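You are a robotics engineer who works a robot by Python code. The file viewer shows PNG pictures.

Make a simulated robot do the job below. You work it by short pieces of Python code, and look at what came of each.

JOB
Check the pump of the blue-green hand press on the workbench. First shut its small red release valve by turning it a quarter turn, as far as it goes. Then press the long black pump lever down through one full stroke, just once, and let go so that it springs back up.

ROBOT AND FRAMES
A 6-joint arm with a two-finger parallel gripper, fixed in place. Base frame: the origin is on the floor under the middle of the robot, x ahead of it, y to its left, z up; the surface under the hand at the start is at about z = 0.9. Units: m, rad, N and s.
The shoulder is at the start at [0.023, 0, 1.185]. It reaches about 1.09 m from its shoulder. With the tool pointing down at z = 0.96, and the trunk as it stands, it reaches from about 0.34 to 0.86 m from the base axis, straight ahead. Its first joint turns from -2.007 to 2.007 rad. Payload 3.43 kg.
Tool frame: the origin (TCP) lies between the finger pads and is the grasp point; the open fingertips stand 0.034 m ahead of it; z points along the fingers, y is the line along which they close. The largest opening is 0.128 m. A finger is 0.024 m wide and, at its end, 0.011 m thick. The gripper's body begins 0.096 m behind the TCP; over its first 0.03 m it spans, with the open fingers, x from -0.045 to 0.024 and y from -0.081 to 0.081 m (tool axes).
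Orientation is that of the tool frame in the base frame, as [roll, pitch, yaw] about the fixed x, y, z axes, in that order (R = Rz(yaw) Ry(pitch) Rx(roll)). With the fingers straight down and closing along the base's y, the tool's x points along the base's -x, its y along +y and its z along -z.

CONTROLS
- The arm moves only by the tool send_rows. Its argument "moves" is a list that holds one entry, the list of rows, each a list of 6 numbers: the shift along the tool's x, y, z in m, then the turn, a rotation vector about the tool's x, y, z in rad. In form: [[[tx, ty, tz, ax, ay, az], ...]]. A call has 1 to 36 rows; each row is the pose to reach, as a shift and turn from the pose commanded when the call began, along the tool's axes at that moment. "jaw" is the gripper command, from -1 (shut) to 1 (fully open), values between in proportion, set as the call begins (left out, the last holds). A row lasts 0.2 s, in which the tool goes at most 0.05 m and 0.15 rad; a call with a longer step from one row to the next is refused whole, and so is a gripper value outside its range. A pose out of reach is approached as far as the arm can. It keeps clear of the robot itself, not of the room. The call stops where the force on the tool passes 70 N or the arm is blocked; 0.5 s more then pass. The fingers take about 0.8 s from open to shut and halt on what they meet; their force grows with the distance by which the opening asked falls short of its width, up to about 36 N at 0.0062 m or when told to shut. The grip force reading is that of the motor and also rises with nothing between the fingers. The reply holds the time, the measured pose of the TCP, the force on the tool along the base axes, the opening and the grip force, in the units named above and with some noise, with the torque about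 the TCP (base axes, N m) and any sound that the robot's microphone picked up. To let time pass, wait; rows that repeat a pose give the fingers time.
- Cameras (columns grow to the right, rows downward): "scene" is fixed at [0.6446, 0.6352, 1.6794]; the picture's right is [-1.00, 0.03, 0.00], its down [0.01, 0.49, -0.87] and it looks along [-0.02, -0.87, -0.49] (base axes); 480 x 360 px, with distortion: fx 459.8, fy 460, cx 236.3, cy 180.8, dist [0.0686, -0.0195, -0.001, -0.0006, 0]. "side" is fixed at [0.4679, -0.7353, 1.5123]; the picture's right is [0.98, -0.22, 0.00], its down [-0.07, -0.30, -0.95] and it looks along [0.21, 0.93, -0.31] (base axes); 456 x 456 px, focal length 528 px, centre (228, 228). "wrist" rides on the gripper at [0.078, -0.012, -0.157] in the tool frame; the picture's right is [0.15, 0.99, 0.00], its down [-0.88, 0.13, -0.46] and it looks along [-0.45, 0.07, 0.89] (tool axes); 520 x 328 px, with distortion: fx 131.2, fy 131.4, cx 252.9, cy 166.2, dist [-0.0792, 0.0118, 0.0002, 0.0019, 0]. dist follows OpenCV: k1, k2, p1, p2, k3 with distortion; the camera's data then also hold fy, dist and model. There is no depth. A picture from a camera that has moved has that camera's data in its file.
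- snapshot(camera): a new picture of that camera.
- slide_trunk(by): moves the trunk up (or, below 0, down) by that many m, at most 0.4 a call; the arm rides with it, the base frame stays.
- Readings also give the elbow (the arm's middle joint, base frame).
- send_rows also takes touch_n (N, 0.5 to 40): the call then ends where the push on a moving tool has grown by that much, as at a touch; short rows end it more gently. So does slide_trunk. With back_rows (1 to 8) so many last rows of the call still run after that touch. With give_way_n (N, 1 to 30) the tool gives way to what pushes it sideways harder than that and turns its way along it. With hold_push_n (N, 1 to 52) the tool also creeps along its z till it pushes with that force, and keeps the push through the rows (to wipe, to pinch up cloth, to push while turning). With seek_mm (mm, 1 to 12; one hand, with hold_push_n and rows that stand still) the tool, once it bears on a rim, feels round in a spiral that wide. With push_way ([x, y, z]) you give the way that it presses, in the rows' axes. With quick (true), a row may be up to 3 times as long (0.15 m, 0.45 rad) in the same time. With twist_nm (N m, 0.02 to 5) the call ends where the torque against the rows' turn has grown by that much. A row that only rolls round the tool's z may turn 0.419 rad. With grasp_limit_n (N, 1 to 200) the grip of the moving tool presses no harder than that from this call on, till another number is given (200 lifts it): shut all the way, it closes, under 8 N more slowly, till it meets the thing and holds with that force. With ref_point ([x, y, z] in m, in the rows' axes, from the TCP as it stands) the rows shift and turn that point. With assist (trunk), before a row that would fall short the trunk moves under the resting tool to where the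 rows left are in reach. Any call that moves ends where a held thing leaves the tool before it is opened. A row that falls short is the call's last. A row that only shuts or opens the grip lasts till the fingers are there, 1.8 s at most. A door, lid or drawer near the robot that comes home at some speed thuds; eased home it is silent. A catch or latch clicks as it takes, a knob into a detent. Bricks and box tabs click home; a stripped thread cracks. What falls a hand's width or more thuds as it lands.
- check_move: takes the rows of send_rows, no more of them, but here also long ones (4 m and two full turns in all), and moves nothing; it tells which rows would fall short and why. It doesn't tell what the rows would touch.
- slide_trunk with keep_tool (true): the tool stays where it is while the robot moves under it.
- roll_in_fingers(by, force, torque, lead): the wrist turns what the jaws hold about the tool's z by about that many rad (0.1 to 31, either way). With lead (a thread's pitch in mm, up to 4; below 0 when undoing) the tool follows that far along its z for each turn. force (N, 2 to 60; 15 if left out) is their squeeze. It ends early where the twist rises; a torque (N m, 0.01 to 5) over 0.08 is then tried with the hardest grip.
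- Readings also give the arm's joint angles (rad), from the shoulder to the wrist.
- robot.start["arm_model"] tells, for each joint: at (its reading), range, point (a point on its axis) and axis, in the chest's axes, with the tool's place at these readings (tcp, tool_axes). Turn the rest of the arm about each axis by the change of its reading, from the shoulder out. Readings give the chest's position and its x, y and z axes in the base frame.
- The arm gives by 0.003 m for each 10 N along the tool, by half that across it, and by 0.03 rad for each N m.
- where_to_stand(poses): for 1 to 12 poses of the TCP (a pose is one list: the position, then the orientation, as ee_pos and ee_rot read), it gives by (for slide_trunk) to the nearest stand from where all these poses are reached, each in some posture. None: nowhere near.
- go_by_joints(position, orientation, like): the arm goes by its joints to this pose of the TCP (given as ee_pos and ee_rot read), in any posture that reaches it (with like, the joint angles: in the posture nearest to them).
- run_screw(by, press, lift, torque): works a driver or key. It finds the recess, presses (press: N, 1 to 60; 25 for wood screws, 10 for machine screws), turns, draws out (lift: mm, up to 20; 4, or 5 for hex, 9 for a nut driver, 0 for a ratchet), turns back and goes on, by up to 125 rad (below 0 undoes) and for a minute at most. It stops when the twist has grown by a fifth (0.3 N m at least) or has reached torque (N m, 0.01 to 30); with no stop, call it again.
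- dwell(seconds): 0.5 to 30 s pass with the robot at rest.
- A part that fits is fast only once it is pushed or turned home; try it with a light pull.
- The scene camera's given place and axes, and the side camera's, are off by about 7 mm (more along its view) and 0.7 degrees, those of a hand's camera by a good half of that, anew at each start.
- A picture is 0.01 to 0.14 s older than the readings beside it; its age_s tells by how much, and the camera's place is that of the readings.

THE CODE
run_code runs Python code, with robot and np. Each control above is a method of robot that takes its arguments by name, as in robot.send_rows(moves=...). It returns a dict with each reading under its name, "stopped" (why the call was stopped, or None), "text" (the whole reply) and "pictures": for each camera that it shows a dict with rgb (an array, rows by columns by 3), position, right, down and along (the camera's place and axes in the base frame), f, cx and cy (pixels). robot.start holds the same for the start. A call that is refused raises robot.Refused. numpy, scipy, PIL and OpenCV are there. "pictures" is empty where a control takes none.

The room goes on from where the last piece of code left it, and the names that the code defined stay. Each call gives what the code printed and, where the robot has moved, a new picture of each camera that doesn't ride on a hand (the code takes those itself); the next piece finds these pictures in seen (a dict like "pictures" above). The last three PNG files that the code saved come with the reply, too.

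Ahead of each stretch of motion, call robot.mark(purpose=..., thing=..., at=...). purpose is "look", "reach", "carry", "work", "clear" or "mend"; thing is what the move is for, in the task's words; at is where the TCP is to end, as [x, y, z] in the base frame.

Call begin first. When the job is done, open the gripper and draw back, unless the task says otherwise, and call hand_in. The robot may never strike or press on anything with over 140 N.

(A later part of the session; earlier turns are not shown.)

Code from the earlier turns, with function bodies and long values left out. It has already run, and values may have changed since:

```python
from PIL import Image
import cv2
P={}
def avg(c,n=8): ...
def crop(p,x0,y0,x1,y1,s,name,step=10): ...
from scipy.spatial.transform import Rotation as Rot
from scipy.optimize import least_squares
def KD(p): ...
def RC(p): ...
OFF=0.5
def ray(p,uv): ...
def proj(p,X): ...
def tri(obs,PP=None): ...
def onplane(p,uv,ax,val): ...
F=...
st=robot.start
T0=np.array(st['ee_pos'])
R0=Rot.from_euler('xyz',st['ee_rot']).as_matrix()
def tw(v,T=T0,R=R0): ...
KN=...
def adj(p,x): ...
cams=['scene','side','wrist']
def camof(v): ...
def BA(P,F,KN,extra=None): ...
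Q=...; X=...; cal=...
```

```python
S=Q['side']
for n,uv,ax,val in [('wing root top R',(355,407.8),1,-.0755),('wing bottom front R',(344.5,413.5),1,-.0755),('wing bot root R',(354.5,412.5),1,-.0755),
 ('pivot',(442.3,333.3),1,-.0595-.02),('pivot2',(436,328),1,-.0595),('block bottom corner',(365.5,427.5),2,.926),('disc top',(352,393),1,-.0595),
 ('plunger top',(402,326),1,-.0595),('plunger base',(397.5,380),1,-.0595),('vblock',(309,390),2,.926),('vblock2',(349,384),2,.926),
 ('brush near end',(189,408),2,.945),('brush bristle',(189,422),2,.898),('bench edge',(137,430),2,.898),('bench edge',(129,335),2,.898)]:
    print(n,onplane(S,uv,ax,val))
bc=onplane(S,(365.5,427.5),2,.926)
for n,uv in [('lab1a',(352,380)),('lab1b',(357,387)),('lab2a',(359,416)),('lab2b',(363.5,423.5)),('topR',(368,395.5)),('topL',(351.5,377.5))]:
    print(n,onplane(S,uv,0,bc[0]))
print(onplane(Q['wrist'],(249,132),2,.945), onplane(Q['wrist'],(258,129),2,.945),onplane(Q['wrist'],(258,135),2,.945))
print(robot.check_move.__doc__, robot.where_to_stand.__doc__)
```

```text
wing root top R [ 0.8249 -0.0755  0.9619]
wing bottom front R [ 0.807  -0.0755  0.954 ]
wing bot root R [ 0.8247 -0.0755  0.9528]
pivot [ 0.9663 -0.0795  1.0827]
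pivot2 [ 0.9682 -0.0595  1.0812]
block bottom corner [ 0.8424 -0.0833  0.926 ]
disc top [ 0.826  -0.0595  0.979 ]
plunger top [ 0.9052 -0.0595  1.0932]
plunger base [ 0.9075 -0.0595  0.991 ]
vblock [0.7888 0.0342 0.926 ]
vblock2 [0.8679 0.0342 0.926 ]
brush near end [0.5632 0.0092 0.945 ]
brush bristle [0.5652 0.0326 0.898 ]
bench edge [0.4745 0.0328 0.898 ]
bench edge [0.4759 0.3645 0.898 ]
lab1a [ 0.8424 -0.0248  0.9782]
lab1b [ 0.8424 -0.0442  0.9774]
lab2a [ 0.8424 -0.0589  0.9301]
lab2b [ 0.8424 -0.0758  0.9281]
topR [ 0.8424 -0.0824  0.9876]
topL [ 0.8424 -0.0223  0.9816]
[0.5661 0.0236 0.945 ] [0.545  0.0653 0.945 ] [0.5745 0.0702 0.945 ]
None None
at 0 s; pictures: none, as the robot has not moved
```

```python
AM=st['arm_model']; CH=np.array(st['chest position'])
def fk(q,ch=CH):
    R=np.eye(3); t=np.zeros(3); pts=[]
    for i in range(7):
        a=np.array(AM['axis'][i]); p=np.array(AM['point'][i])
        pts.append(R@p+t+ch)
        if np.linalg.norm(a)<.5: continue
        Ri=Rot.from_rotvec(a/np.linalg.norm(a)*(q[i]-AM['at'][i])).as_matrix()
        t=t+R@(p-Ri@p); R=R@Ri
    return R@np.array(AM['tcp'])+t+ch, R@np.array(AM['tool_axes']).T, np.array(pts)
def ik(T,R,q0,ch=CH):
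    def f(q):
        t,r,_=fk(q,ch); return np.r_[t-T,0.3*Rot.from_matrix(r@R.T).as_rotvec(),1e-4*(q-q0)]
    return least_squares(f,q0).x
def ori(tilt,roll,yaw=0):
    # tilt: deg below the horizontal; roll about tool z from camera-down
    return (Rot.from_euler('z',yaw,degrees=True)*Rot.from_euler('y',90+tilt,degrees=True)*Rot.from_euler('z',roll,degrees=True)).as_matrix()
print(ori(90,0)); print(ori(20,90))
V=np.array([0.8155,-0.0597,0.958])
q0=np.array([0.1,0.9,0,1.7,0,-0.7,0])
for roll in(180,135,90,45,0,-90,-180):
    R=ori(20,roll); T=V-0.027*R[:,2]
    q0[6]=np.radians(roll); q=ik(T,R,q0); print(roll,T,q,fk(q)[2][[3,5]].ravel())
```

```text
[[-1.  0.  0.]
 [ 0.  1.  0.]
 [-0.  0. -1.]]
[[-0.      0.342   0.9397]
 [ 1.      0.      0.    ]
 [-0.      0.9397 -0.342 ]]
180 [ 0.7901 -0.0597  0.9672] [ 0.1135  0.8562  0.      1.9143 -0.1418 -0.8535  3.1962] [ 0.3649 -0.0383  1.4296  0.5543 -0.0598  1.0531]
135 [ 0.7901 -0.0597  0.9672] [ 0.1134  0.8561 -0.      1.9143 -0.1418 -0.8534  2.4108] [ 0.3649 -0.0383  1.4297  0.5543 -0.0598  1.0531]
90 [ 0.7901 -0.0597  0.9672] [ 0.1133  0.856  -0.      1.9143 -0.1416 -0.8534  1.6254] [ 0.3649 -0.0382  1.4297  0.5543 -0.0597  1.0532]
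45 [ 0.7901 -0.0597  0.9672] [ 0.1132  0.856   0.      1.9143 -0.1415 -0.8534  0.8399] [ 0.3649 -0.0382  1.4297  0.5543 -0.0596  1.0531]
0 [ 0.7901 -0.0597  0.9672] [ 0.1132  0.8561  0.      1.9144 -0.1414 -0.8535  0.0545] [ 0.3649 -0.0382  1.4296  0.5543 -0.0596  1.0531]
-90 [ 0.7901 -0.0597  0.9672] [ 0.1133  0.8563  0.      1.9144 -0.1416 -0.8537 -1.5163] [ 0.3649 -0.0382  1.4296  0.5542 -0.0597  1.053 ]
-180 [ 0.7901 -0.0597  0.9672] [ 0.1135  0.8562 -0.      1.9143 -0.1418 -0.8535 -3.087 ] [ 0.3649 -0.0383  1.4296  0.5543 -0.0598  1.0531]
at 0 s; pictures: none, as the robot has not moved
```

```python
Sa=avg('side',20); S['rgb']=Sa['rgb']
def rect(p,x,yc=-0.0597,zc=0.958,h=0.04,n=800,interp=cv2.INTER_CUBIC):
    ys=np.linspace(yc+h,yc-h,n); zs=np.linspace(zc+h,zc-h,n)
    Y,Z=np.meshgrid(ys,zs); pts=np.c_[np.full(Y.size,x),Y.ravel(),Z.ravel()]
    uv=proj(p,pts).astype(np.float32).reshape(n,n,2)
    return cv2.remap(p['rgb'],uv[...,0],uv[...,1],interp)
Image.fromarray(rect(S,0.8395)).save('a.png')
a=S['rgb'][372:432,330:375]
Image.fromarray(a).resize((45*18,60*18),Image.NEAREST).save('b.png')
print(S['rgb'][377:391,349:360,0]); print(S['rgb'][412:428,355:367,0])
```

```text
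[[  0  52  60  48  65  77  91  88  85  83  82]
 [  0  61  53  52  76  84  90  85  78  78  79]
 [  0  62  51  62  62  75  82  85  82  76  79]
 [  0  58  41 133  79  67  82  84  85  79  77]
 [  0  69  42 150 105  47  75  84  86  86  80]
 [  0  70  43 132 145  85  52  73  84  87  85]
 [ 15  56  35  45 107 142 117  59  74  82  85]
 [  5  54  41  54  42 120 119  87  64  77  83]
 [ 64  55  46  58  52  60 137 160  55  71  80]
 [ 60  61  55  59  52  47 129 108 103  59  76]
 [ 60  58  60  54  51  48  46  85  80  52  69]
 [ 58  63  63  49  51  51  50  50  72  48  61]
 [ 61  62  66  51  51  50  52  50  54  55  54]
 [ 65  68  65  48  49  49  51  52  53  56  56]]
[[121 126 114  84  50  48  48  50  54  50  58  79]
 [ 49  41  40  45  41  45  47  50  55  50  59  80]
 [ 36  22  38  35  34  44  49  53  56  52  61  81]
 [ 26  36  33  31  34  44  48  54  54  50  61  81]
 [ 26  28  29  35  67  30  47  53  53  50  60  80]
 [ 29  24  29  30  65  62  36  53  53  50  60  81]
 [ 32  30  30  29  44 108  52  43  54  52  63  82]
 [ 30  30  33  28  24  89  94  41  51  52  63  80]
 [ 29  27  32  32  37  51  98  66  42  51  64  79]
 [ 37  32  31  33  30  34  79  80  64  45  66  79]
 [ 40  38  36  34  44  40  38  98 113  40  63  77]
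 [ 49  47  50  44  47  59  51  47 103  49  60  77]
 [ 52  50  48  46  42  52  53  43  94  55  61  68]
 [ 56  56  56  57  54  51  54  59  39  44  60  65]
 [ 57  59  58  62  59  56  53  62  60  28  62  68]
 [ 62  62  62  65  62  60  57  67  58  50  49  50]]
at 0 s; pictures: a.png, b.png
```

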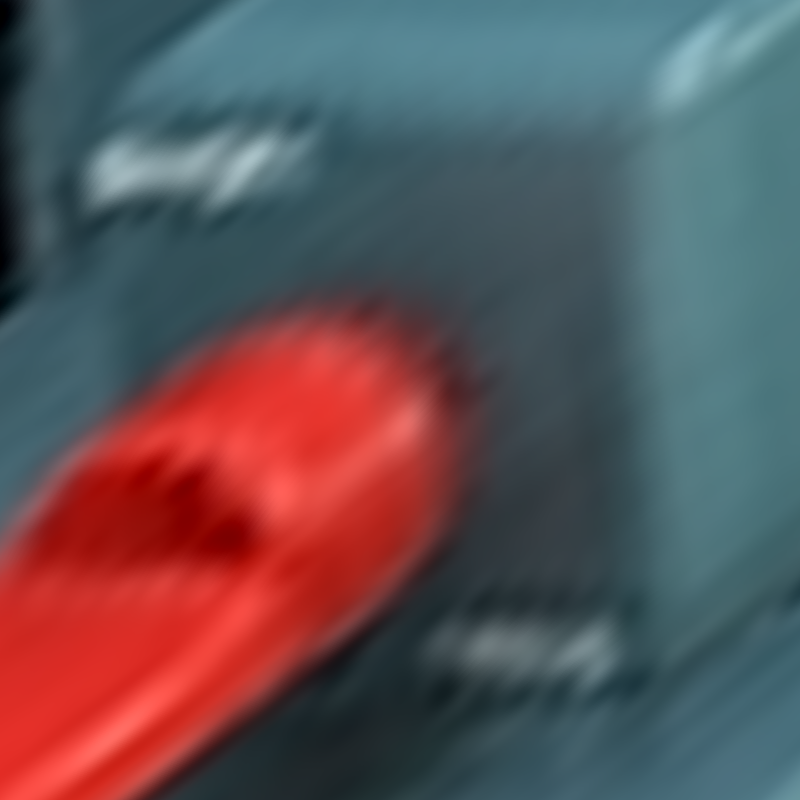

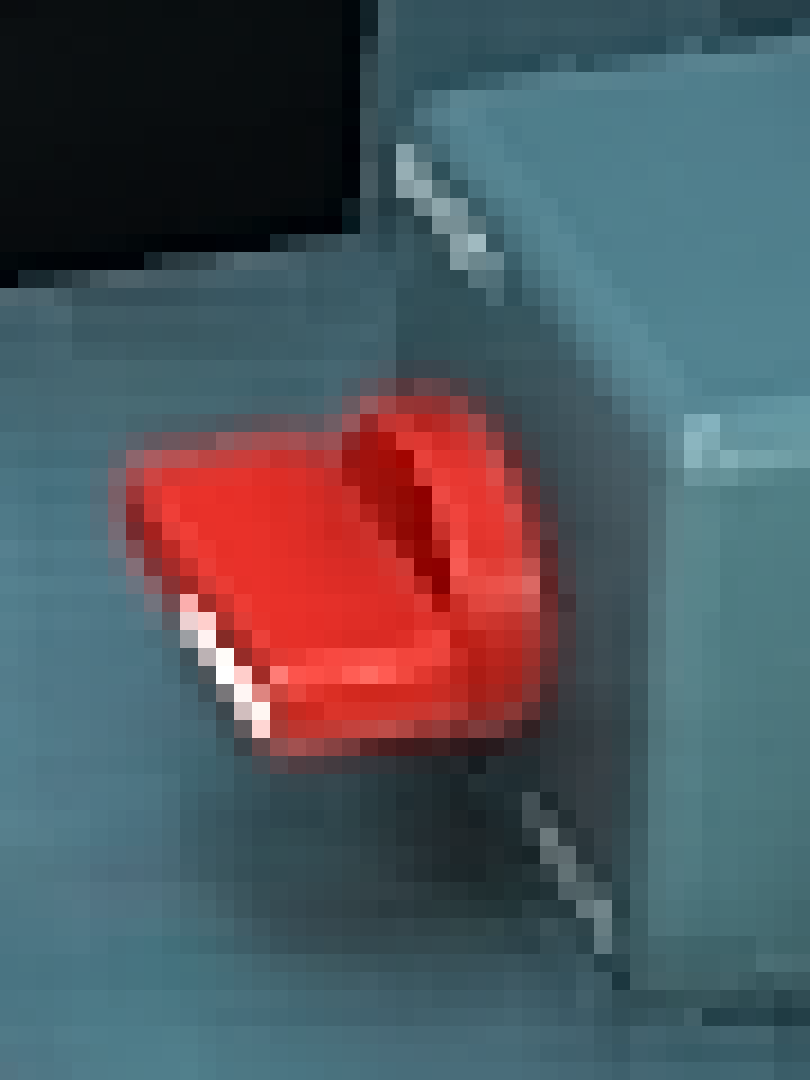

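```python
def ss(x): x=np.clip(x,0,1); return x*x*(3-2*x)
def bez(Ps,s):
    Ps=[np.array(p,float) for p in Ps]
    while len(Ps)>1: Ps=[a*(1-s)+b*s for a,b in zip(Ps[:-1],Ps[1:])]
    return Ps[0]
cmdT,cmdR=T0.copy(),R0.copy()
def rows_of(path,T=None,R=None):
    T=cmdT if T is None else T; R=cmdR if R is None else R
    return [[*(R.T@(t-T)).tolist(),*Rot.from_matrix(R.T@r).as_rotvec().tolist()] for t,r in path]
def segd(p,a,b):
    s=np.clip((p-a)@(b-a)/((b-a)@(b-a)),0,1); return np.linalg.norm(p-a-np.outer(s,b-a),axis=1)
def box(x,y,z): return np.array([[a,b,c] for a in np.linspace(*x,5) for b in np.linspace(*y,9) for c in np.linspace(*z,9)])
HAND=np.vstack([box((-.012,.012),(-.035,.035),(-.096,.034)),box((-.05,.035),(-.085,.085),(-.2,-.096)),box((.03,.11),(-.05,.03),(-.2,-.14)),box((-.055,.055),(-.055,.055),(-.31,-.2))])
PIV=np.array([0.968,-0.0595,1.082])
def report(path,q,T=None,R=None):
    pt,pr=(cmdT,cmdR) if T is None else (T,R)
    for t,r in path:
        q=ik(t,r,np.array(q)); H=t+HAND@r.T
        print(t.round(3),'d%.3f a%.3f'%(np.linalg.norm(t-pt),Rot.from_matrix(pr.T@r).magnitude()),q[[0,1,3,4,5,6]].round(2),
          'lev %.3f shaft %.3f zmin %.3f'%(segd(H,X['levtip'],PIV).min()-.012,segd(H,X['shaft'],X['shaft']-[0,0,.19]).min()-.04,H[:,2].min()))
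        pt,pr=t,r
PV=np.array([0.8125,-0.0597,0.958])
Rg=ori(20,90); Tg=PV-(0.034-0.0047)*Rg[:,2]
Ts=Tg-0.06*Rg[:,2]
N=26; path=[]
for i in range(1,N+1):
    u=i/N; s=0.5*u+0.5*ss(u)
    t=bez([T0,[0.53,-0.02,1.25],Ts-0.24*Rg[:,2],Ts],s)
    w=np.clip(u/0.82,0,1); w=0.5*w+0.5*ss(w)
    az=np.degrees(np.arctan2(t[1]-CH[1],t[0]-CH[0]))
    yaw=az*ss(u/0.2)*(1-ss((u-0.6)/0.35))
    path.append((t,ori(90-70*w,90*w,yaw)))
report(path,st['joint angles'])
print(robot.check_move(moves=[rows_of(path)])['text'])
```

```text
[0.495 0.023 1.44 ] d0.014 a0.051 [-0.05  0.02  1.44 -0.    1.65  0.08] lev 0.266 shaft 0.369 zmin 1.405
[0.498 0.019 1.424] d0.016 a0.059 [-0.04 -0.    1.5  -0.    1.57  0.12] lev 0.252 shaft 0.354 zmin 1.389
[0.5   0.015 1.407] d0.018 a0.071 [-0.03 -0.03  1.58 -0.    1.47  0.17] lev 0.236 shaft 0.338 zmin 1.371
[0.503 0.011 1.388] d0.020 a0.085 [-0.02 -0.06  1.66 -0.    1.37  0.22] lev 0.219 shaft 0.320 zmin 1.351
[0.506 0.006 1.367] d0.022 a0.099 [-0.01 -0.09  1.75 -0.    1.25  0.29] lev 0.201 shaft 0.302 zmin 1.329
[0.509 0.001 1.344] d0.023 a0.108 [-0.   -0.12  1.84 -0.    1.13  0.37] lev 0.183 shaft 0.282 zmin 1.305
[ 0.512 -0.004  1.321] d0.024 a0.114 [ 0.01 -0.14  1.93 -0.    1.    0.46] lev 0.163 shaft 0.263 zmin 1.280
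[ 0.515 -0.009  1.297] d0.025 a0.118 [ 0.02 -0.16  2.02 -0.    0.86  0.54] lev 0.144 shaft 0.243 zmin 1.254
[ 0.518 -0.014  1.272] d0.025 a0.121 [ 0.03 -0.17  2.11 -0.    0.71  0.63] lev 0.125 shaft 0.224 zmin 1.228
[ 0.523 -0.019  1.248] d0.026 a0.123 [ 0.04 -0.17  2.19 -0.    0.56  0.73] lev 0.106 shaft 0.207 zmin 1.202
[ 0.527 -0.025  1.223] d0.026 a0.123 [ 0.05 -0.16  2.27 -0.    0.39  0.82] lev 0.088 shaft 0.190 zmin 1.176
[ 0.533 -0.029  1.199] d0.025 a0.122 [ 0.06 -0.13  2.34 -0.    0.23  0.91] lev 0.072 shaft 0.176 zmin 1.150
[ 0.54  -0.034  1.175] d0.025 a0.119 [ 0.07 -0.09  2.4  -0.    0.05  1.  ] lev 0.058 shaft 0.164 zmin 1.126
[ 0.548 -0.038  1.153] d0.025 a0.116 [ 0.07 -0.03  2.44  0.   -0.12  1.09] lev 0.050 shaft 0.155 zmin 1.103
[ 0.558 -0.042  1.131] d0.024 a0.111 [ 0.08  0.05  2.47  0.   -0.29  1.17] lev 0.048 shaft 0.150 zmin 1.081
[ 0.569 -0.046  1.11 ] d0.024 a0.104 [ 0.09  0.13  2.49 -0.   -0.46  1.25] lev 0.052 shaft 0.145 zmin 1.061
[ 0.582 -0.049  1.091] d0.023 a0.095 [ 0.09  0.23  2.49 -0.01 -0.61  1.33] lev 0.059 shaft 0.141 zmin 1.042
[ 0.596 -0.052  1.074] d0.023 a0.085 [ 0.1   0.32  2.47 -0.03 -0.74  1.41] lev 0.067 shaft 0.139 zmin 1.025
[ 0.612 -0.054  1.057] d0.023 a0.075 [ 0.11  0.41  2.44 -0.06 -0.85  1.48] lev 0.076 shaft 0.138 zmin 1.010
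[ 0.628 -0.056  1.043] d0.022 a0.065 [ 0.12  0.49  2.4  -0.08 -0.93  1.54] lev 0.071 shaft 0.126 zmin 0.997
[ 0.646 -0.057  1.03 ] d0.022 a0.055 [ 0.13  0.56  2.36 -0.11 -0.99  1.58] lev 0.063 shaft 0.114 zmin 0.984
[ 0.664 -0.058  1.019] d0.021 a0.018 [ 0.13  0.61  2.3  -0.13 -1.    1.6 ] lev 0.055 shaft 0.106 zmin 0.972
[ 0.681 -0.059  1.009] d0.020 a0.011 [ 0.14  0.65  2.25 -0.14 -0.99  1.61] lev 0.050 shaft 0.102 zmin 0.962
[ 0.698 -0.059  1.001] d0.019 a0.007 [ 0.14  0.69  2.2  -0.15 -0.97  1.61] lev 0.051 shaft 0.101 zmin 0.954
[ 0.714 -0.06   0.994] d0.017 a0.001 [ 0.13  0.72  2.15 -0.15 -0.95  1.61] lev 0.052 shaft 0.100 zmin 0.947
[ 0.729 -0.06   0.989] d0.015 a0.000 [ 0.13  0.75  2.11 -0.15 -0.94  1.62] lev 0.052 shaft 0.100 zmin 0.942
every row is in reach
at 0 s; pictures: scene, side
```

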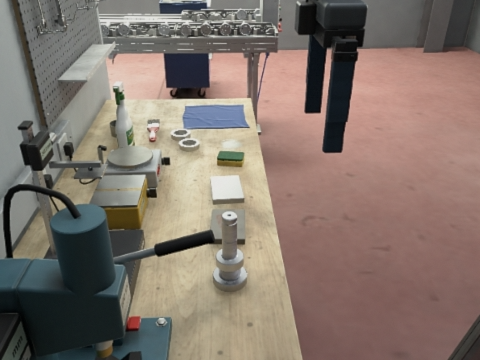

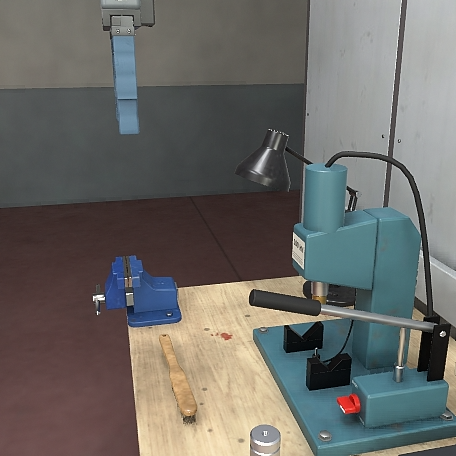

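```python
def go(path,**kw):
    global cmdT,cmdR,last
    last=robot.send_rows(moves=[rows_of(path)],**kw)
    print(last['text'])
    if last['stopped'] is None: cmdT,cmdR=np.array(path[-1][0]),np.array(path[-1][1])
    else: cmdT,cmdR=pose(last)
    return last
def pose(r): return np.array(r['ee_pos']),Rot.from_euler('xyz',r['ee_rot']).as_matrix()
robot.mark(purpose='reach',thing='small red release valve',at=Tg.tolist())
r=go(path,jaw=-0.53)
T1,R1=pose(r); print(T1-Ts,Rot.from_matrix(R1@Rg.T).as_rotvec())
for c in cams: P[c+'1']=avg(c,8)
Image.fromarray(P['wrist1']['rgb']).resize((1560,984),Image.LANCZOS).save('c.png')
crop(P['side1'],130,270,400,456,5,'a.png')
crop(P['scene1'],105,200,330,360,6,'b.png');
```

```text
time_s: 5.8
ee_pos: [0.7289, -0.0603, 0.9906]
ee_rot: [1.921, 0.001, 1.567]
contact_force: [-0.3, -0.4, -0.5]
ft_torque: [0.02, 0.04, 0.03]
opening: 0.0304
grasp_force: 0.0
joint angles: [0.124, 0.742, 0.0, 2.11, -0.141, -0.932, 1.613]
elbow: [0.3369, -0.0389, 1.4666]
joints allow a turn about the tool's z of: [1.396, -4.538]
trunk travel left (down, up): [-0.7, 0.09]
chest position: [0.023, 0.0008, 1.1854]
chest axes: [[1.0, 0.0, 0.0], [0.0, 1.0, 0.0], [0.0, 0.0, 1.0]]
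[ 0.0003 -0.0006  0.0021] [-0.001   0.0011 -0.0038]
at 6 s; pictures: scene, side, c.png, a.png, b.png
```

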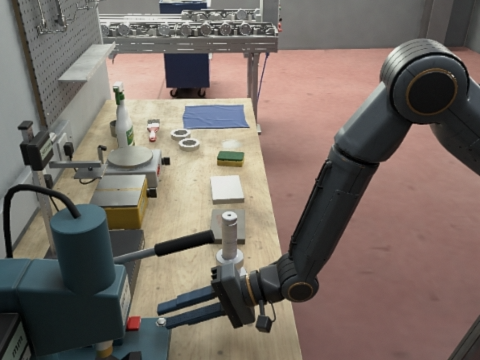

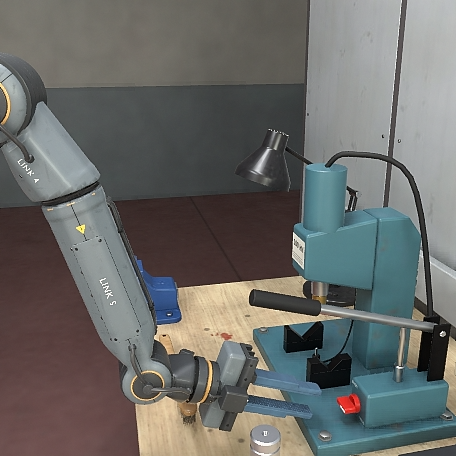

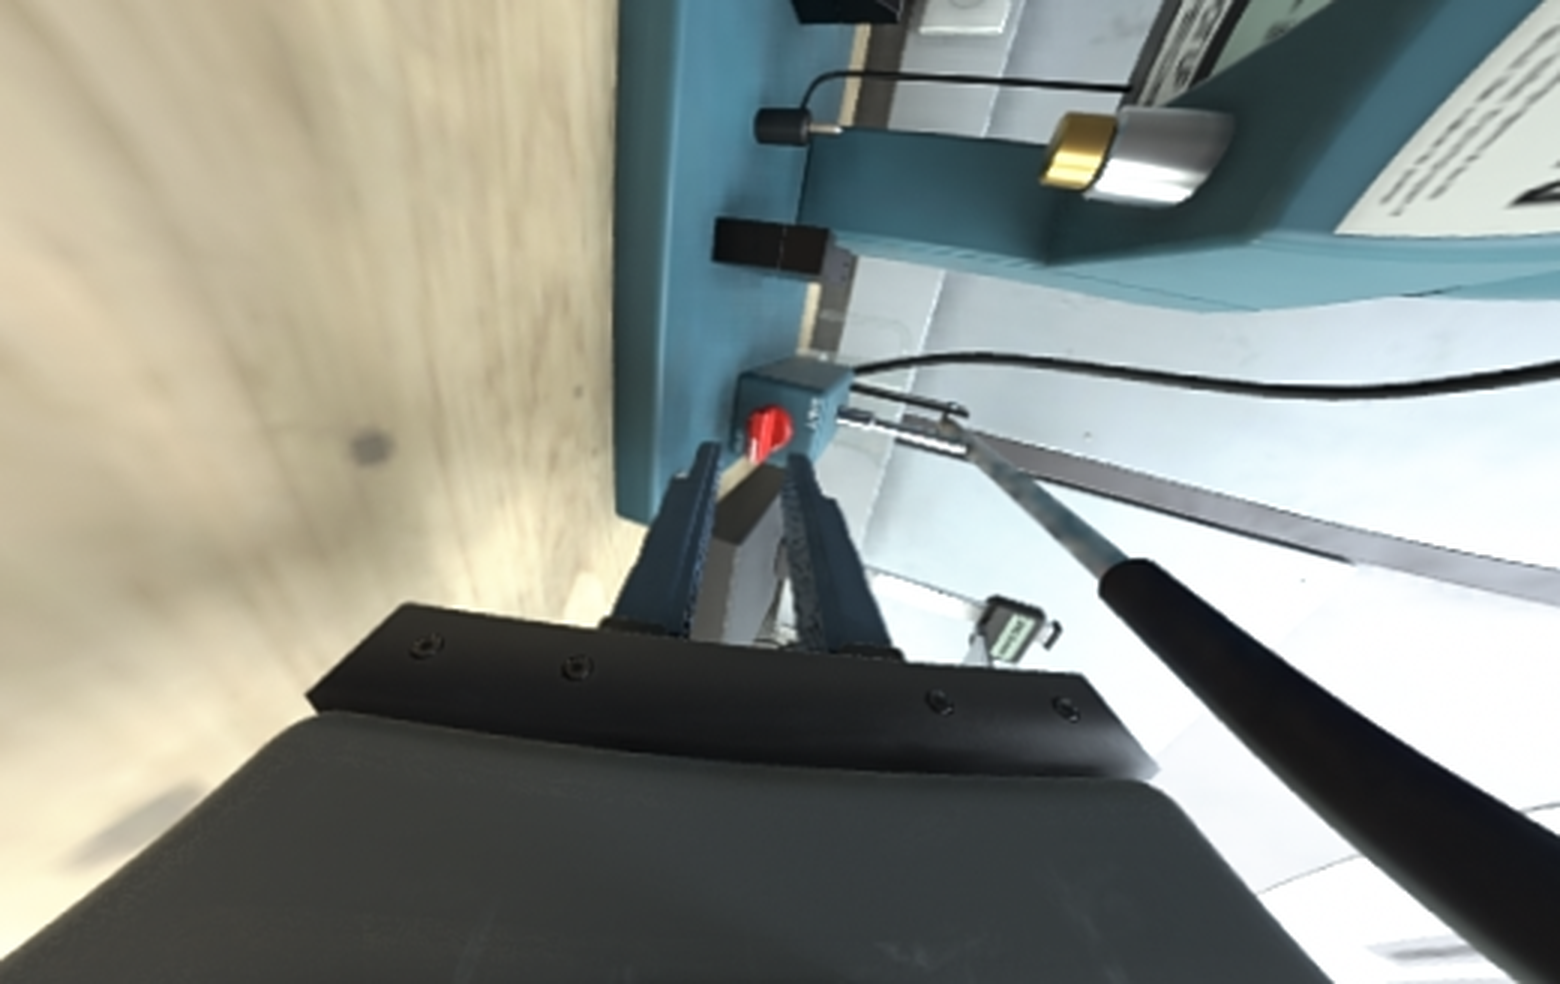

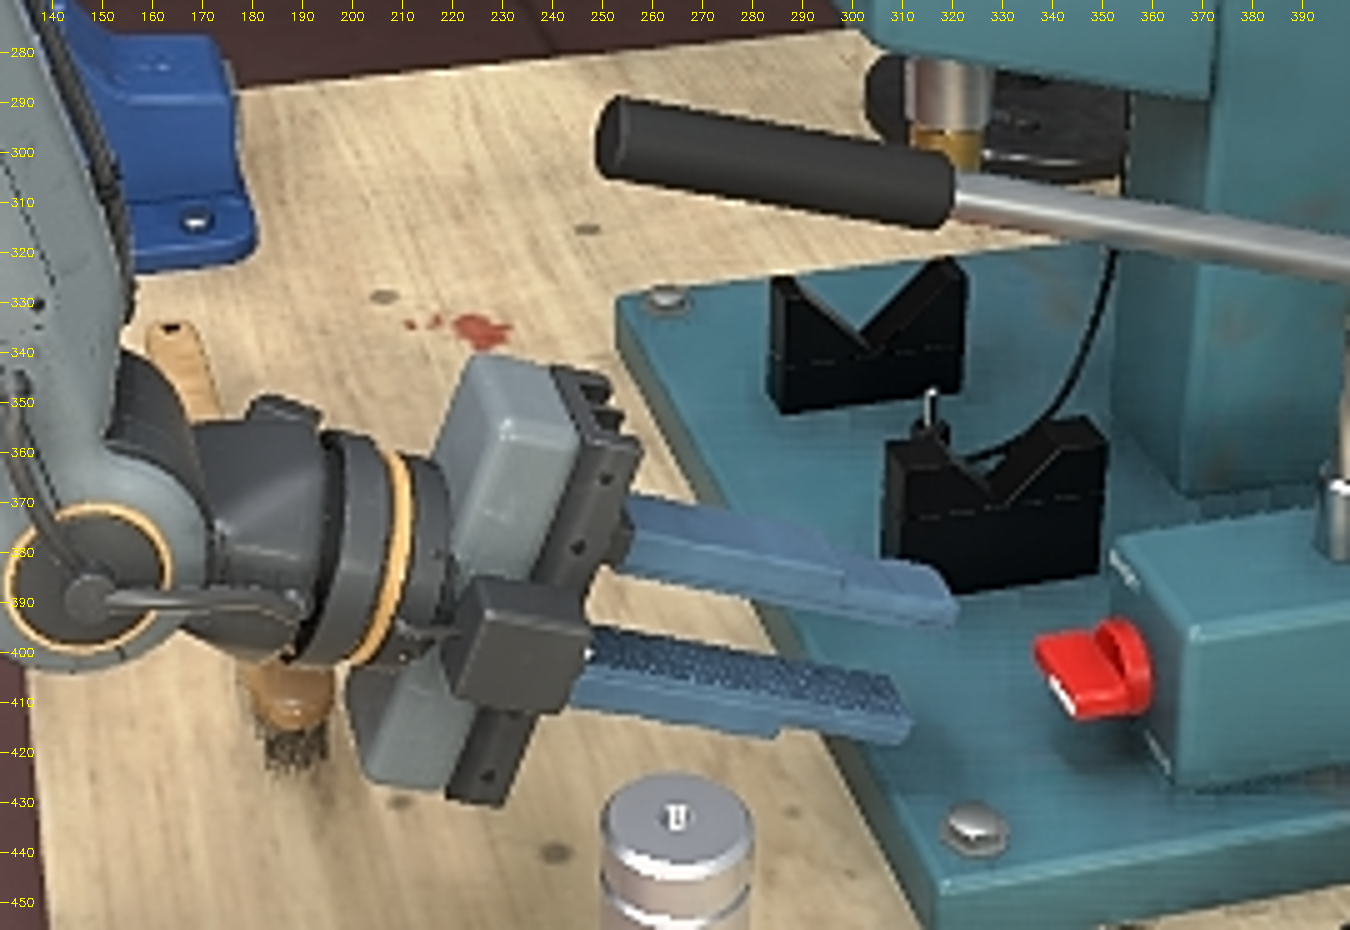

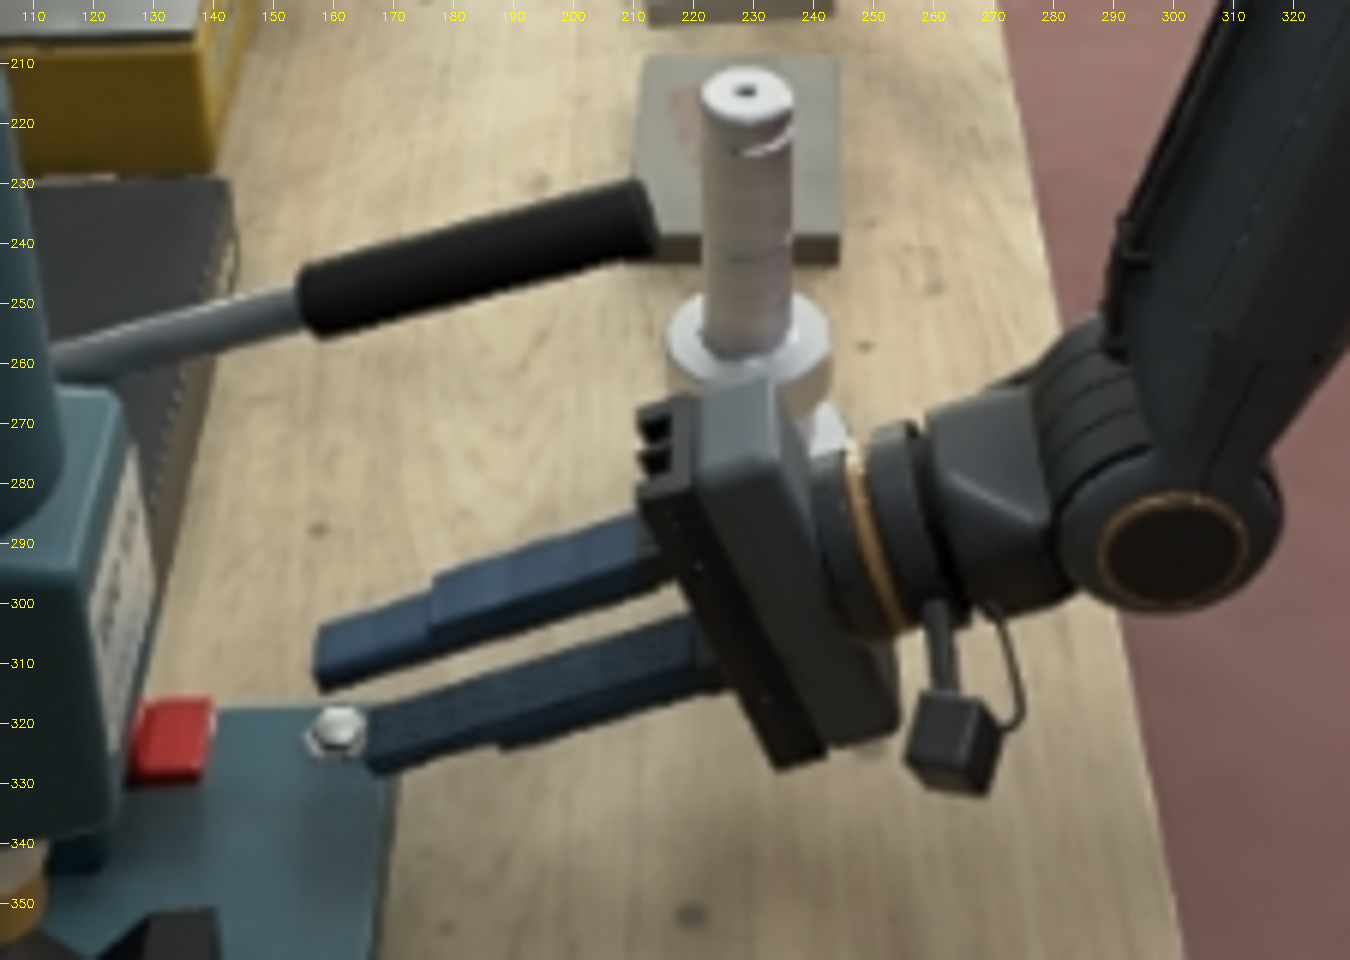

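```python
crop(P['side1'],290,372,372,428,16,'a.png',5)
crop(P['scene1'],120,290,195,340,16,'b.png',5)
crop(P['wrist1'],222,112,292,172,18,'c.png',5)
Q1={c:adj(P[c+'1'],cal[i]) for i,c in enumerate(cams)}
for y in(0.0152,-0.0152):
    for x in(.012,-.012):
        print(y,x,{c:proj(Q1[c],tw([x,y,.034],T1,R1))[0].round(1) for c in cams})
for k in('wingR','wingL','gripend','platecorner','knot2'): print(k,proj(Q1['wrist'],X[k]))
```

```text
0.0152 0.012 {'scene': array([157.1, 314.3]), 'side': array([315.8, 386.8]), 'wrist': array([262.7, 150.4])}
0.0152 -0.012 {'scene': array([158.4, 305.4]), 'side': array([321.3, 395.6]), 'wrist': array([259.9, 165.2])}
-0.0152 0.012 {'scene': array([163.3, 324.5]), 'side': array([309.1, 402.4]), 'wrist': array([241.7, 147.5])}
-0.0152 -0.012 {'scene': array([164.5, 315.6]), 'side': array([314.4, 411.6]), 'wrist': array([239.9, 162.6])}
wingR [[250.4928 153.6257]]
wingL [[253.068  137.1828]]
gripend [[375.2826 192.1525]]
platecorner [[215.229  175.7383]]
knot2 [[115.2576 148.5682]]
at 6 s; pictures: a.png, b.png, c.png
```

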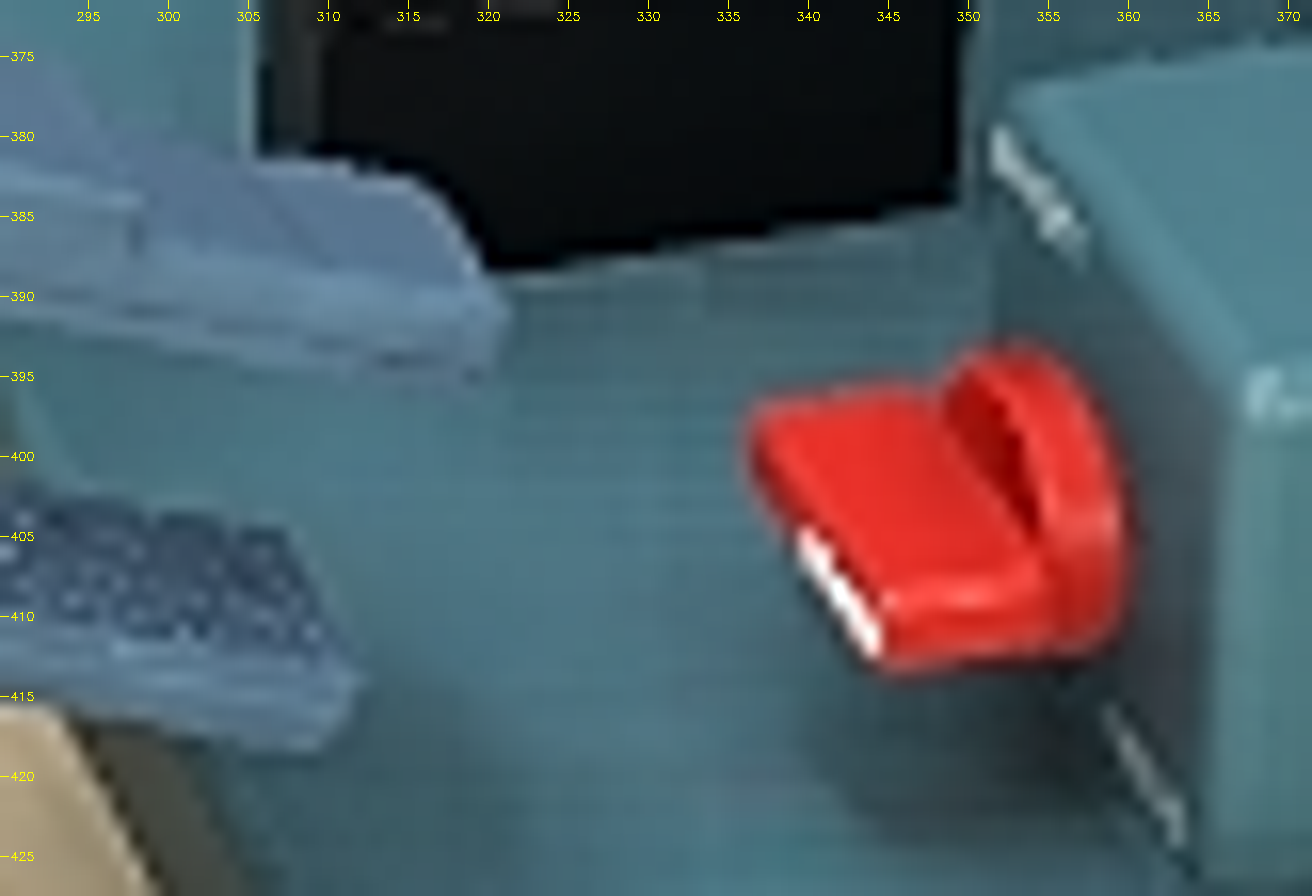

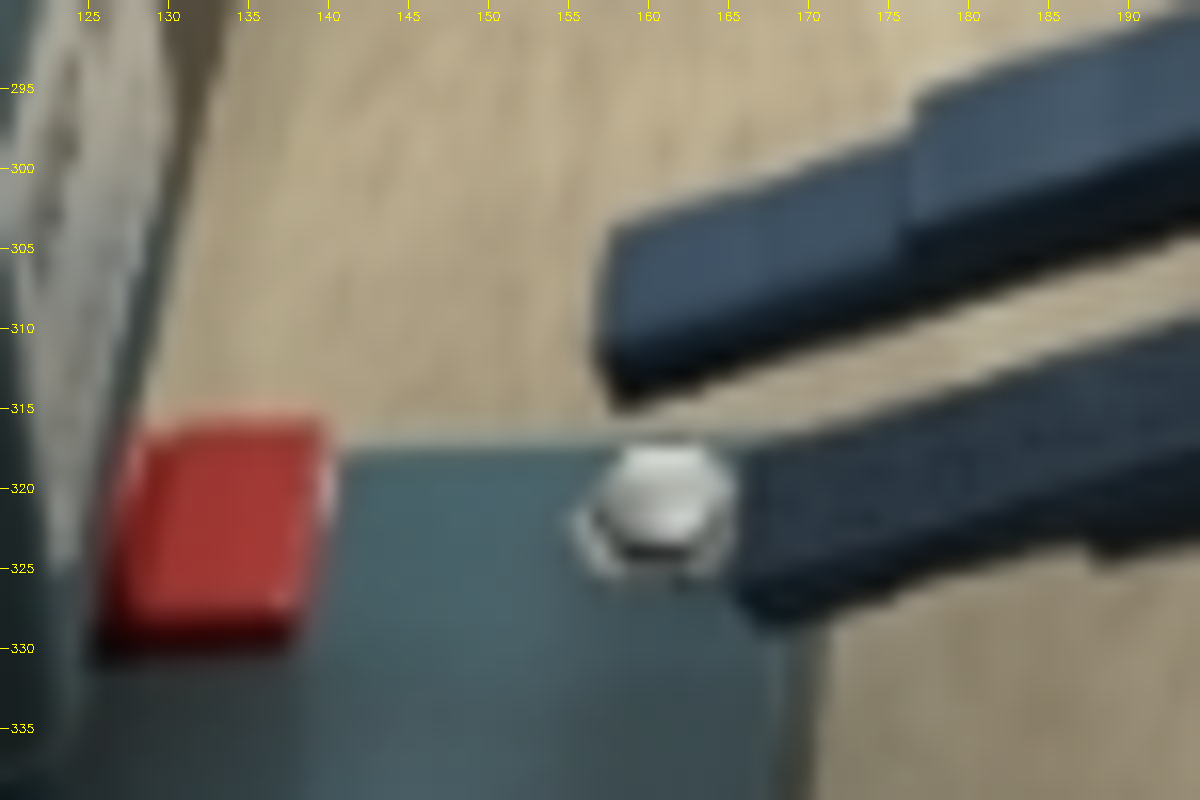

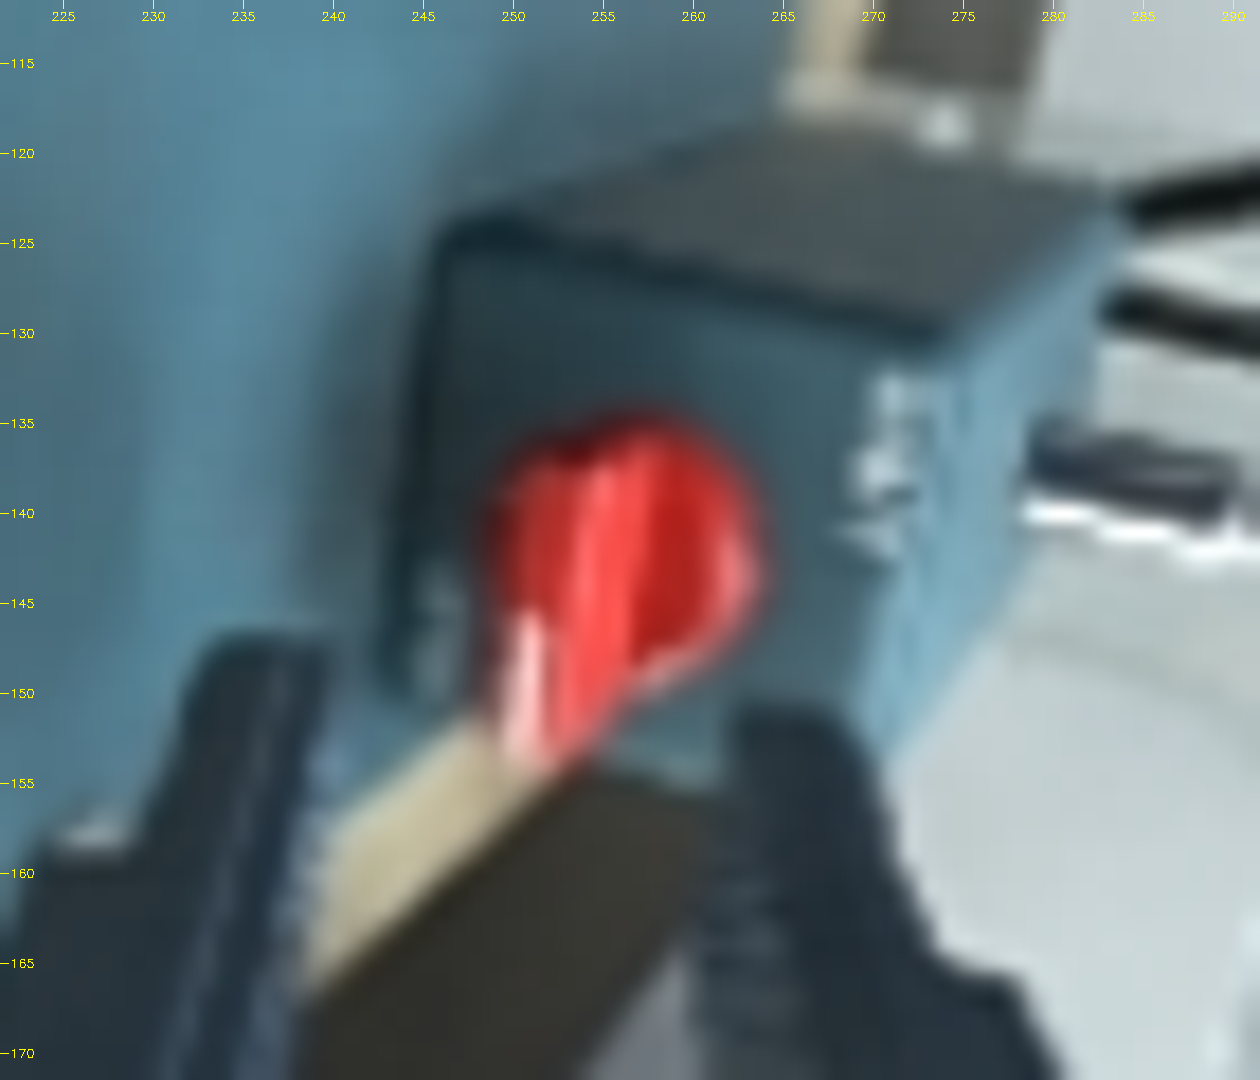

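```python
g=0.0163
KN2=KN+[('side1',tw([-.012,g,.034],T1,R1),(320.2,395.8)),('side1',tw([-.012,-g,.034],T1,R1),(312.2,413.5)),('side1',tw([.012,-g,.034],T1,R1),(307.3,404.5)),
('scene1',tw([.012,g,.034],T1,R1),(158,315.2)),('scene1',tw([.012,-g,.034],T1,R1),(165,326.4)),('scene1',tw([-.012,-g,.034],T1,R1),(166.2,317.7)),
('wrist1',tw([.012,g,.034],T1,R1),(262.3,150.5)),('wrist1',tw([.012,-g,.034],T1,R1),(240.3,147.2))]
F['mark_mid']=dict(side=(339.7,404.6),wrist1=(251,145.3),scene=(139.6,322.5))
F['mark_end']=dict(side=(344.2,412.3),wrist1=(250.2,153.9))
F['wingR']['wrist1']=(252.3,154); F['wingL']['wrist1']=(254.3,137.3)
F['knot2']['wrist1']=(123.3,148.8)
F['gripend']['wrist1']=(376.5,194.5)
F['pivot']=dict(side=(437,327.5),wrist1=(319,143.5))
Q,X,cal=BA(P,F,KN2,lambda X:[(X['knot1'][2]-X['knot2'][2])/.001,(X['knot1'][2]-X['knot3'][2])/.001,(X['bolt'][2]-X['bolt2'][2])/.001])
S=Q['side']; yv=X['mark_mid'][1]
for n,uv,ax,val in [('wing root top R',(355,407.8),1,X['wingR'][1]),('wing bottom front R',(344.5,413.5),1,X['wingR'][1]),('wing bot root R',(354.5,412.5),1,X['wingR'][1]),('pivot',(442.3,333.3),1,yv-.02)]:
    print(n,onplane(S,uv,ax,val))
Image.fromarray(rect(Q['wrist1'],0.841,zc=.961)).save('a.png')
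```

```text
[[ 0.0075 -0.0006  0.0075  0.0007  0.0093  0.0077]
 [ 0.0011 -0.0028 -0.0043 -0.0051 -0.0045  0.001 ]
 [ 0.0031 -0.0042  0.0123 -0.0078 -0.0014 -0.0012]]
bolt [ 0.7694 -0.0917  0.9365] [0.001  0.0012 0.0012] {'side': [0.0, -0.0], 'scene': [0.2, -0.2], 'wrist': [0.3, 0.5]}
shaft [ 0.6203 -0.2507  1.0947] [0.001  0.0014 0.0012] {'side': [-0.1, -0.0], 'scene': [-0.1, 0.1], 'wrist': [-0.2, 0.1]}
levtip [ 0.6546 -0.0598  1.1758] [0.0008 0.0013 0.0009] {'side': [0.1, 0.0], 'scene': [0.2, 0.0], 'wrist': [0.0, 0.2]}
gripend [ 0.7599 -0.0613  1.1473] [0.0008 0.0009 0.0008] {'side': [-0.1, 0.1], 'scene': [0.3, -0.6], 'wrist': [-0.3, -0.2], 'wrist1': [-0.1, -0.5]}
wingR [ 0.809  -0.0765  0.9663] [0.001  0.0009 0.0009] {'side': [0.1, 0.1], 'scene': [0.2, 0.0], 'wrist1': [0.2, -0.1]}
wingL [ 0.8084 -0.0448  0.966 ] [0.001  0.0009 0.0009] {'side': [0.0, 0.3], 'scene': [0.1, 0.4], 'wrist1': [0.5, 0.1]}
platecorner [ 0.7524 -0.1074  0.9288] [0.001  0.0012 0.0012] {'side': [-0.2, 0.0], 'scene': [-0.4, -0.1], 'wrist': [-0.0, -0.3]}
bolt2 [0.7677 0.2558 0.9367] [0.002  0.0032 0.0015] {'side': [-0.1, 0.4], 'wrist': [0.3, 0.5]}
knot1 [ 0.5798 -0.1074  0.9   ] [0.0014 0.0021 0.0015] {'scene': [-0.0, -0.1], 'wrist': [0.2, -0.1]}
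knot2 [ 0.647  -0.0339  0.9001] [0.0008 0.0008 0.0012] {'side': [0.5, -0.3], 'scene': [-0.4, -0.0], 'wrist': [0.2, 0.3], 'wrist1': [-0.4, 0.2]}
visebolt [0.577  0.4059 0.9188] [0.0022 0.0057 0.0043] {'side': [0.0, -0.0], 'wrist': [0.0, -0.1]}
knot3 [0.657  0.3479 0.8999] [0.0021 0.0034 0.0017] {'side': [-0.1, -0.0], 'wrist': [-0.2, 0.3]}
brushhole [0.5511 0.2668 0.9427] [0.0018 0.0044 0.0035] {'side': [-0.0, 0.0], 'wrist': [-0.0, 0.1]}
mark_mid [ 0.8076 -0.0605  0.9628] [0.001  0.0009 0.001 ] {'side': [-0.1, 0.3], 'wrist1': [0.7, 0.2], 'scene': [-0.0, 0.5]}
mark_end [ 0.8082 -0.0778  0.9616] [0.0012 0.0011 0.0011] {'side': [0.1, -0.2], 'wrist1': [-0.3, 0.1]}
pivot [ 0.9667 -0.0654  1.0914] [0.0016 0.0016 0.0016] {'side': [-0.1, -0.9], 'wrist1': [-2.2, 0.3]}
[('side', [0.3, -0.5]), ('scene', [0.1, 0.6]), ('scene', [0.1, -0.3]), ('wrist', [0.2, -0.4]), ('wrist', [0.6, -0.3]), ('wrist', [-0.4, -0.9]), ('wrist', [-0.9, 0.0]), ('side1', [-0.3, 0.7]), ('side1', [0.2, 0.1]), ('side1', [-0.2, -0.1]), ('scene1', [0.1, 0.1]), ('scene1', [-0.1, -0.1]), ('scene1', [-0.1, -0.4]), ('wrist1', [0.9, -0.1]), ('wrist1', [0.4, 0.1])]
wing root top R [ 0.8272 -0.0765  0.9657]
wing bottom front R [ 0.8094 -0.0765  0.9577]
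wing bot root R [ 0.8271 -0.0765  0.9566]
pivot [ 0.967  -0.0805  1.0875]
at 6 s; pictures: a.png
```

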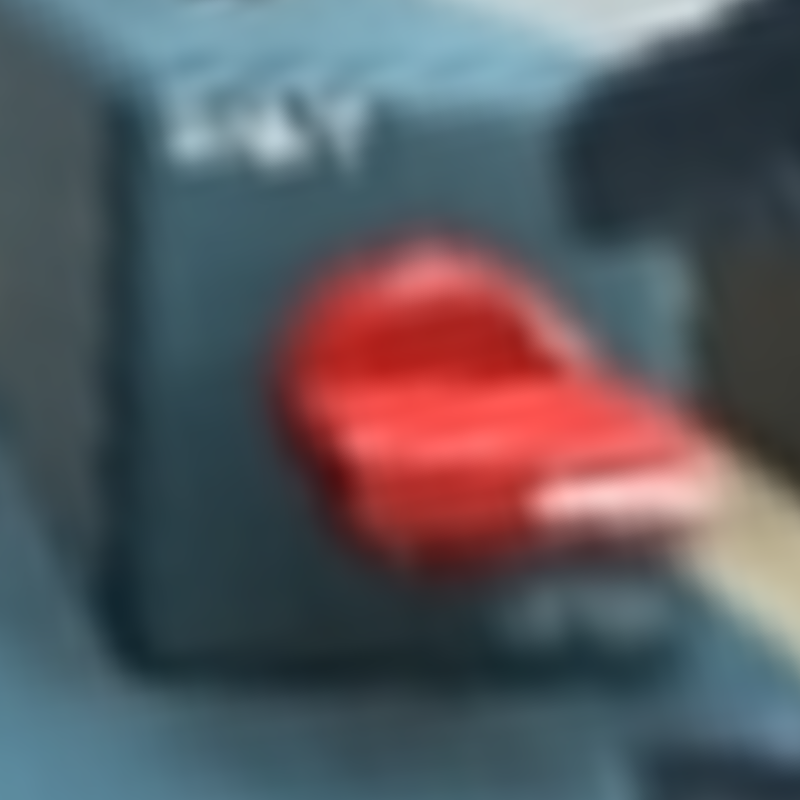

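```python
cmdT,cmdR=T1.copy(),R1.copy()
PV=np.array([0.8147,-0.0607,0.962]); TILT=17
Rg=ori(TILT,90); LP=0.034-0.0053; Tg=PV-LP*Rg[:,2]
from scipy.spatial.transform import Slerp
def line(Tb,Rb,n,ease=True):
    sl=Slerp([0,1],Rot.from_matrix([cmdR,Rb])); out=[]
    for i in range(1,n+1):
        s=i/n
        if ease: s=0.5*s+0.5*ss(s)
        out.append((cmdT+(Tb-cmdT)*s,sl(s).as_matrix()))
    return out
robot.mark(purpose='reach',thing='small red release valve',at=Tg.tolist())
r=go(line(Tg,Rg,8),jaw=-0.66,touch_n=6)
T2,R2=pose(r); print(T2-Tg,Rot.from_matrix(R2@Rg.T).as_rotvec())
def look(n=4):
    return {c:adj(avg(c,n),cal[i]) for i,c in enumerate(cams)}
L=look()
crop(L['side'],300,370,382,436,14,'a.png',5)
crop(L['scene'],110,295,185,345,14,'b.png',5)
crop(L['wrist'],215,115,295,185,14,'c.png',5);
```

```text
time_s: 8.7
ee_pos: [0.7869, -0.0614, 0.9685]
ee_rot: [1.863, 0.005, 1.572]
contact_force: [0.4, 0.1, 0.7]
ft_torque: [-0.02, -0.01, 0.0]
opening: 0.0213
grasp_force: 0.2
joint angles: [0.115, 0.873, 0.0, 1.929, -0.138, -0.941, 1.614]
elbow: [0.3681, -0.0381, 1.4252]
joints allow a turn about the tool's z of: [1.396, -4.538]
trunk travel left (down, up): [-0.7, 0.09]
chest position: [0.0231, 0.0007, 1.1853]
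chest axes: [[1.0, 0.0, -0.0001], [0.0, 1.0, 0.0001], [0.0001, -0.0001, 1.0]]
[-0.0004 -0.0007 -0.0019] [-0.005  -0.0045  0.0012]
at 9 s; pictures: scene, side, a.png, b.png, c.png
```

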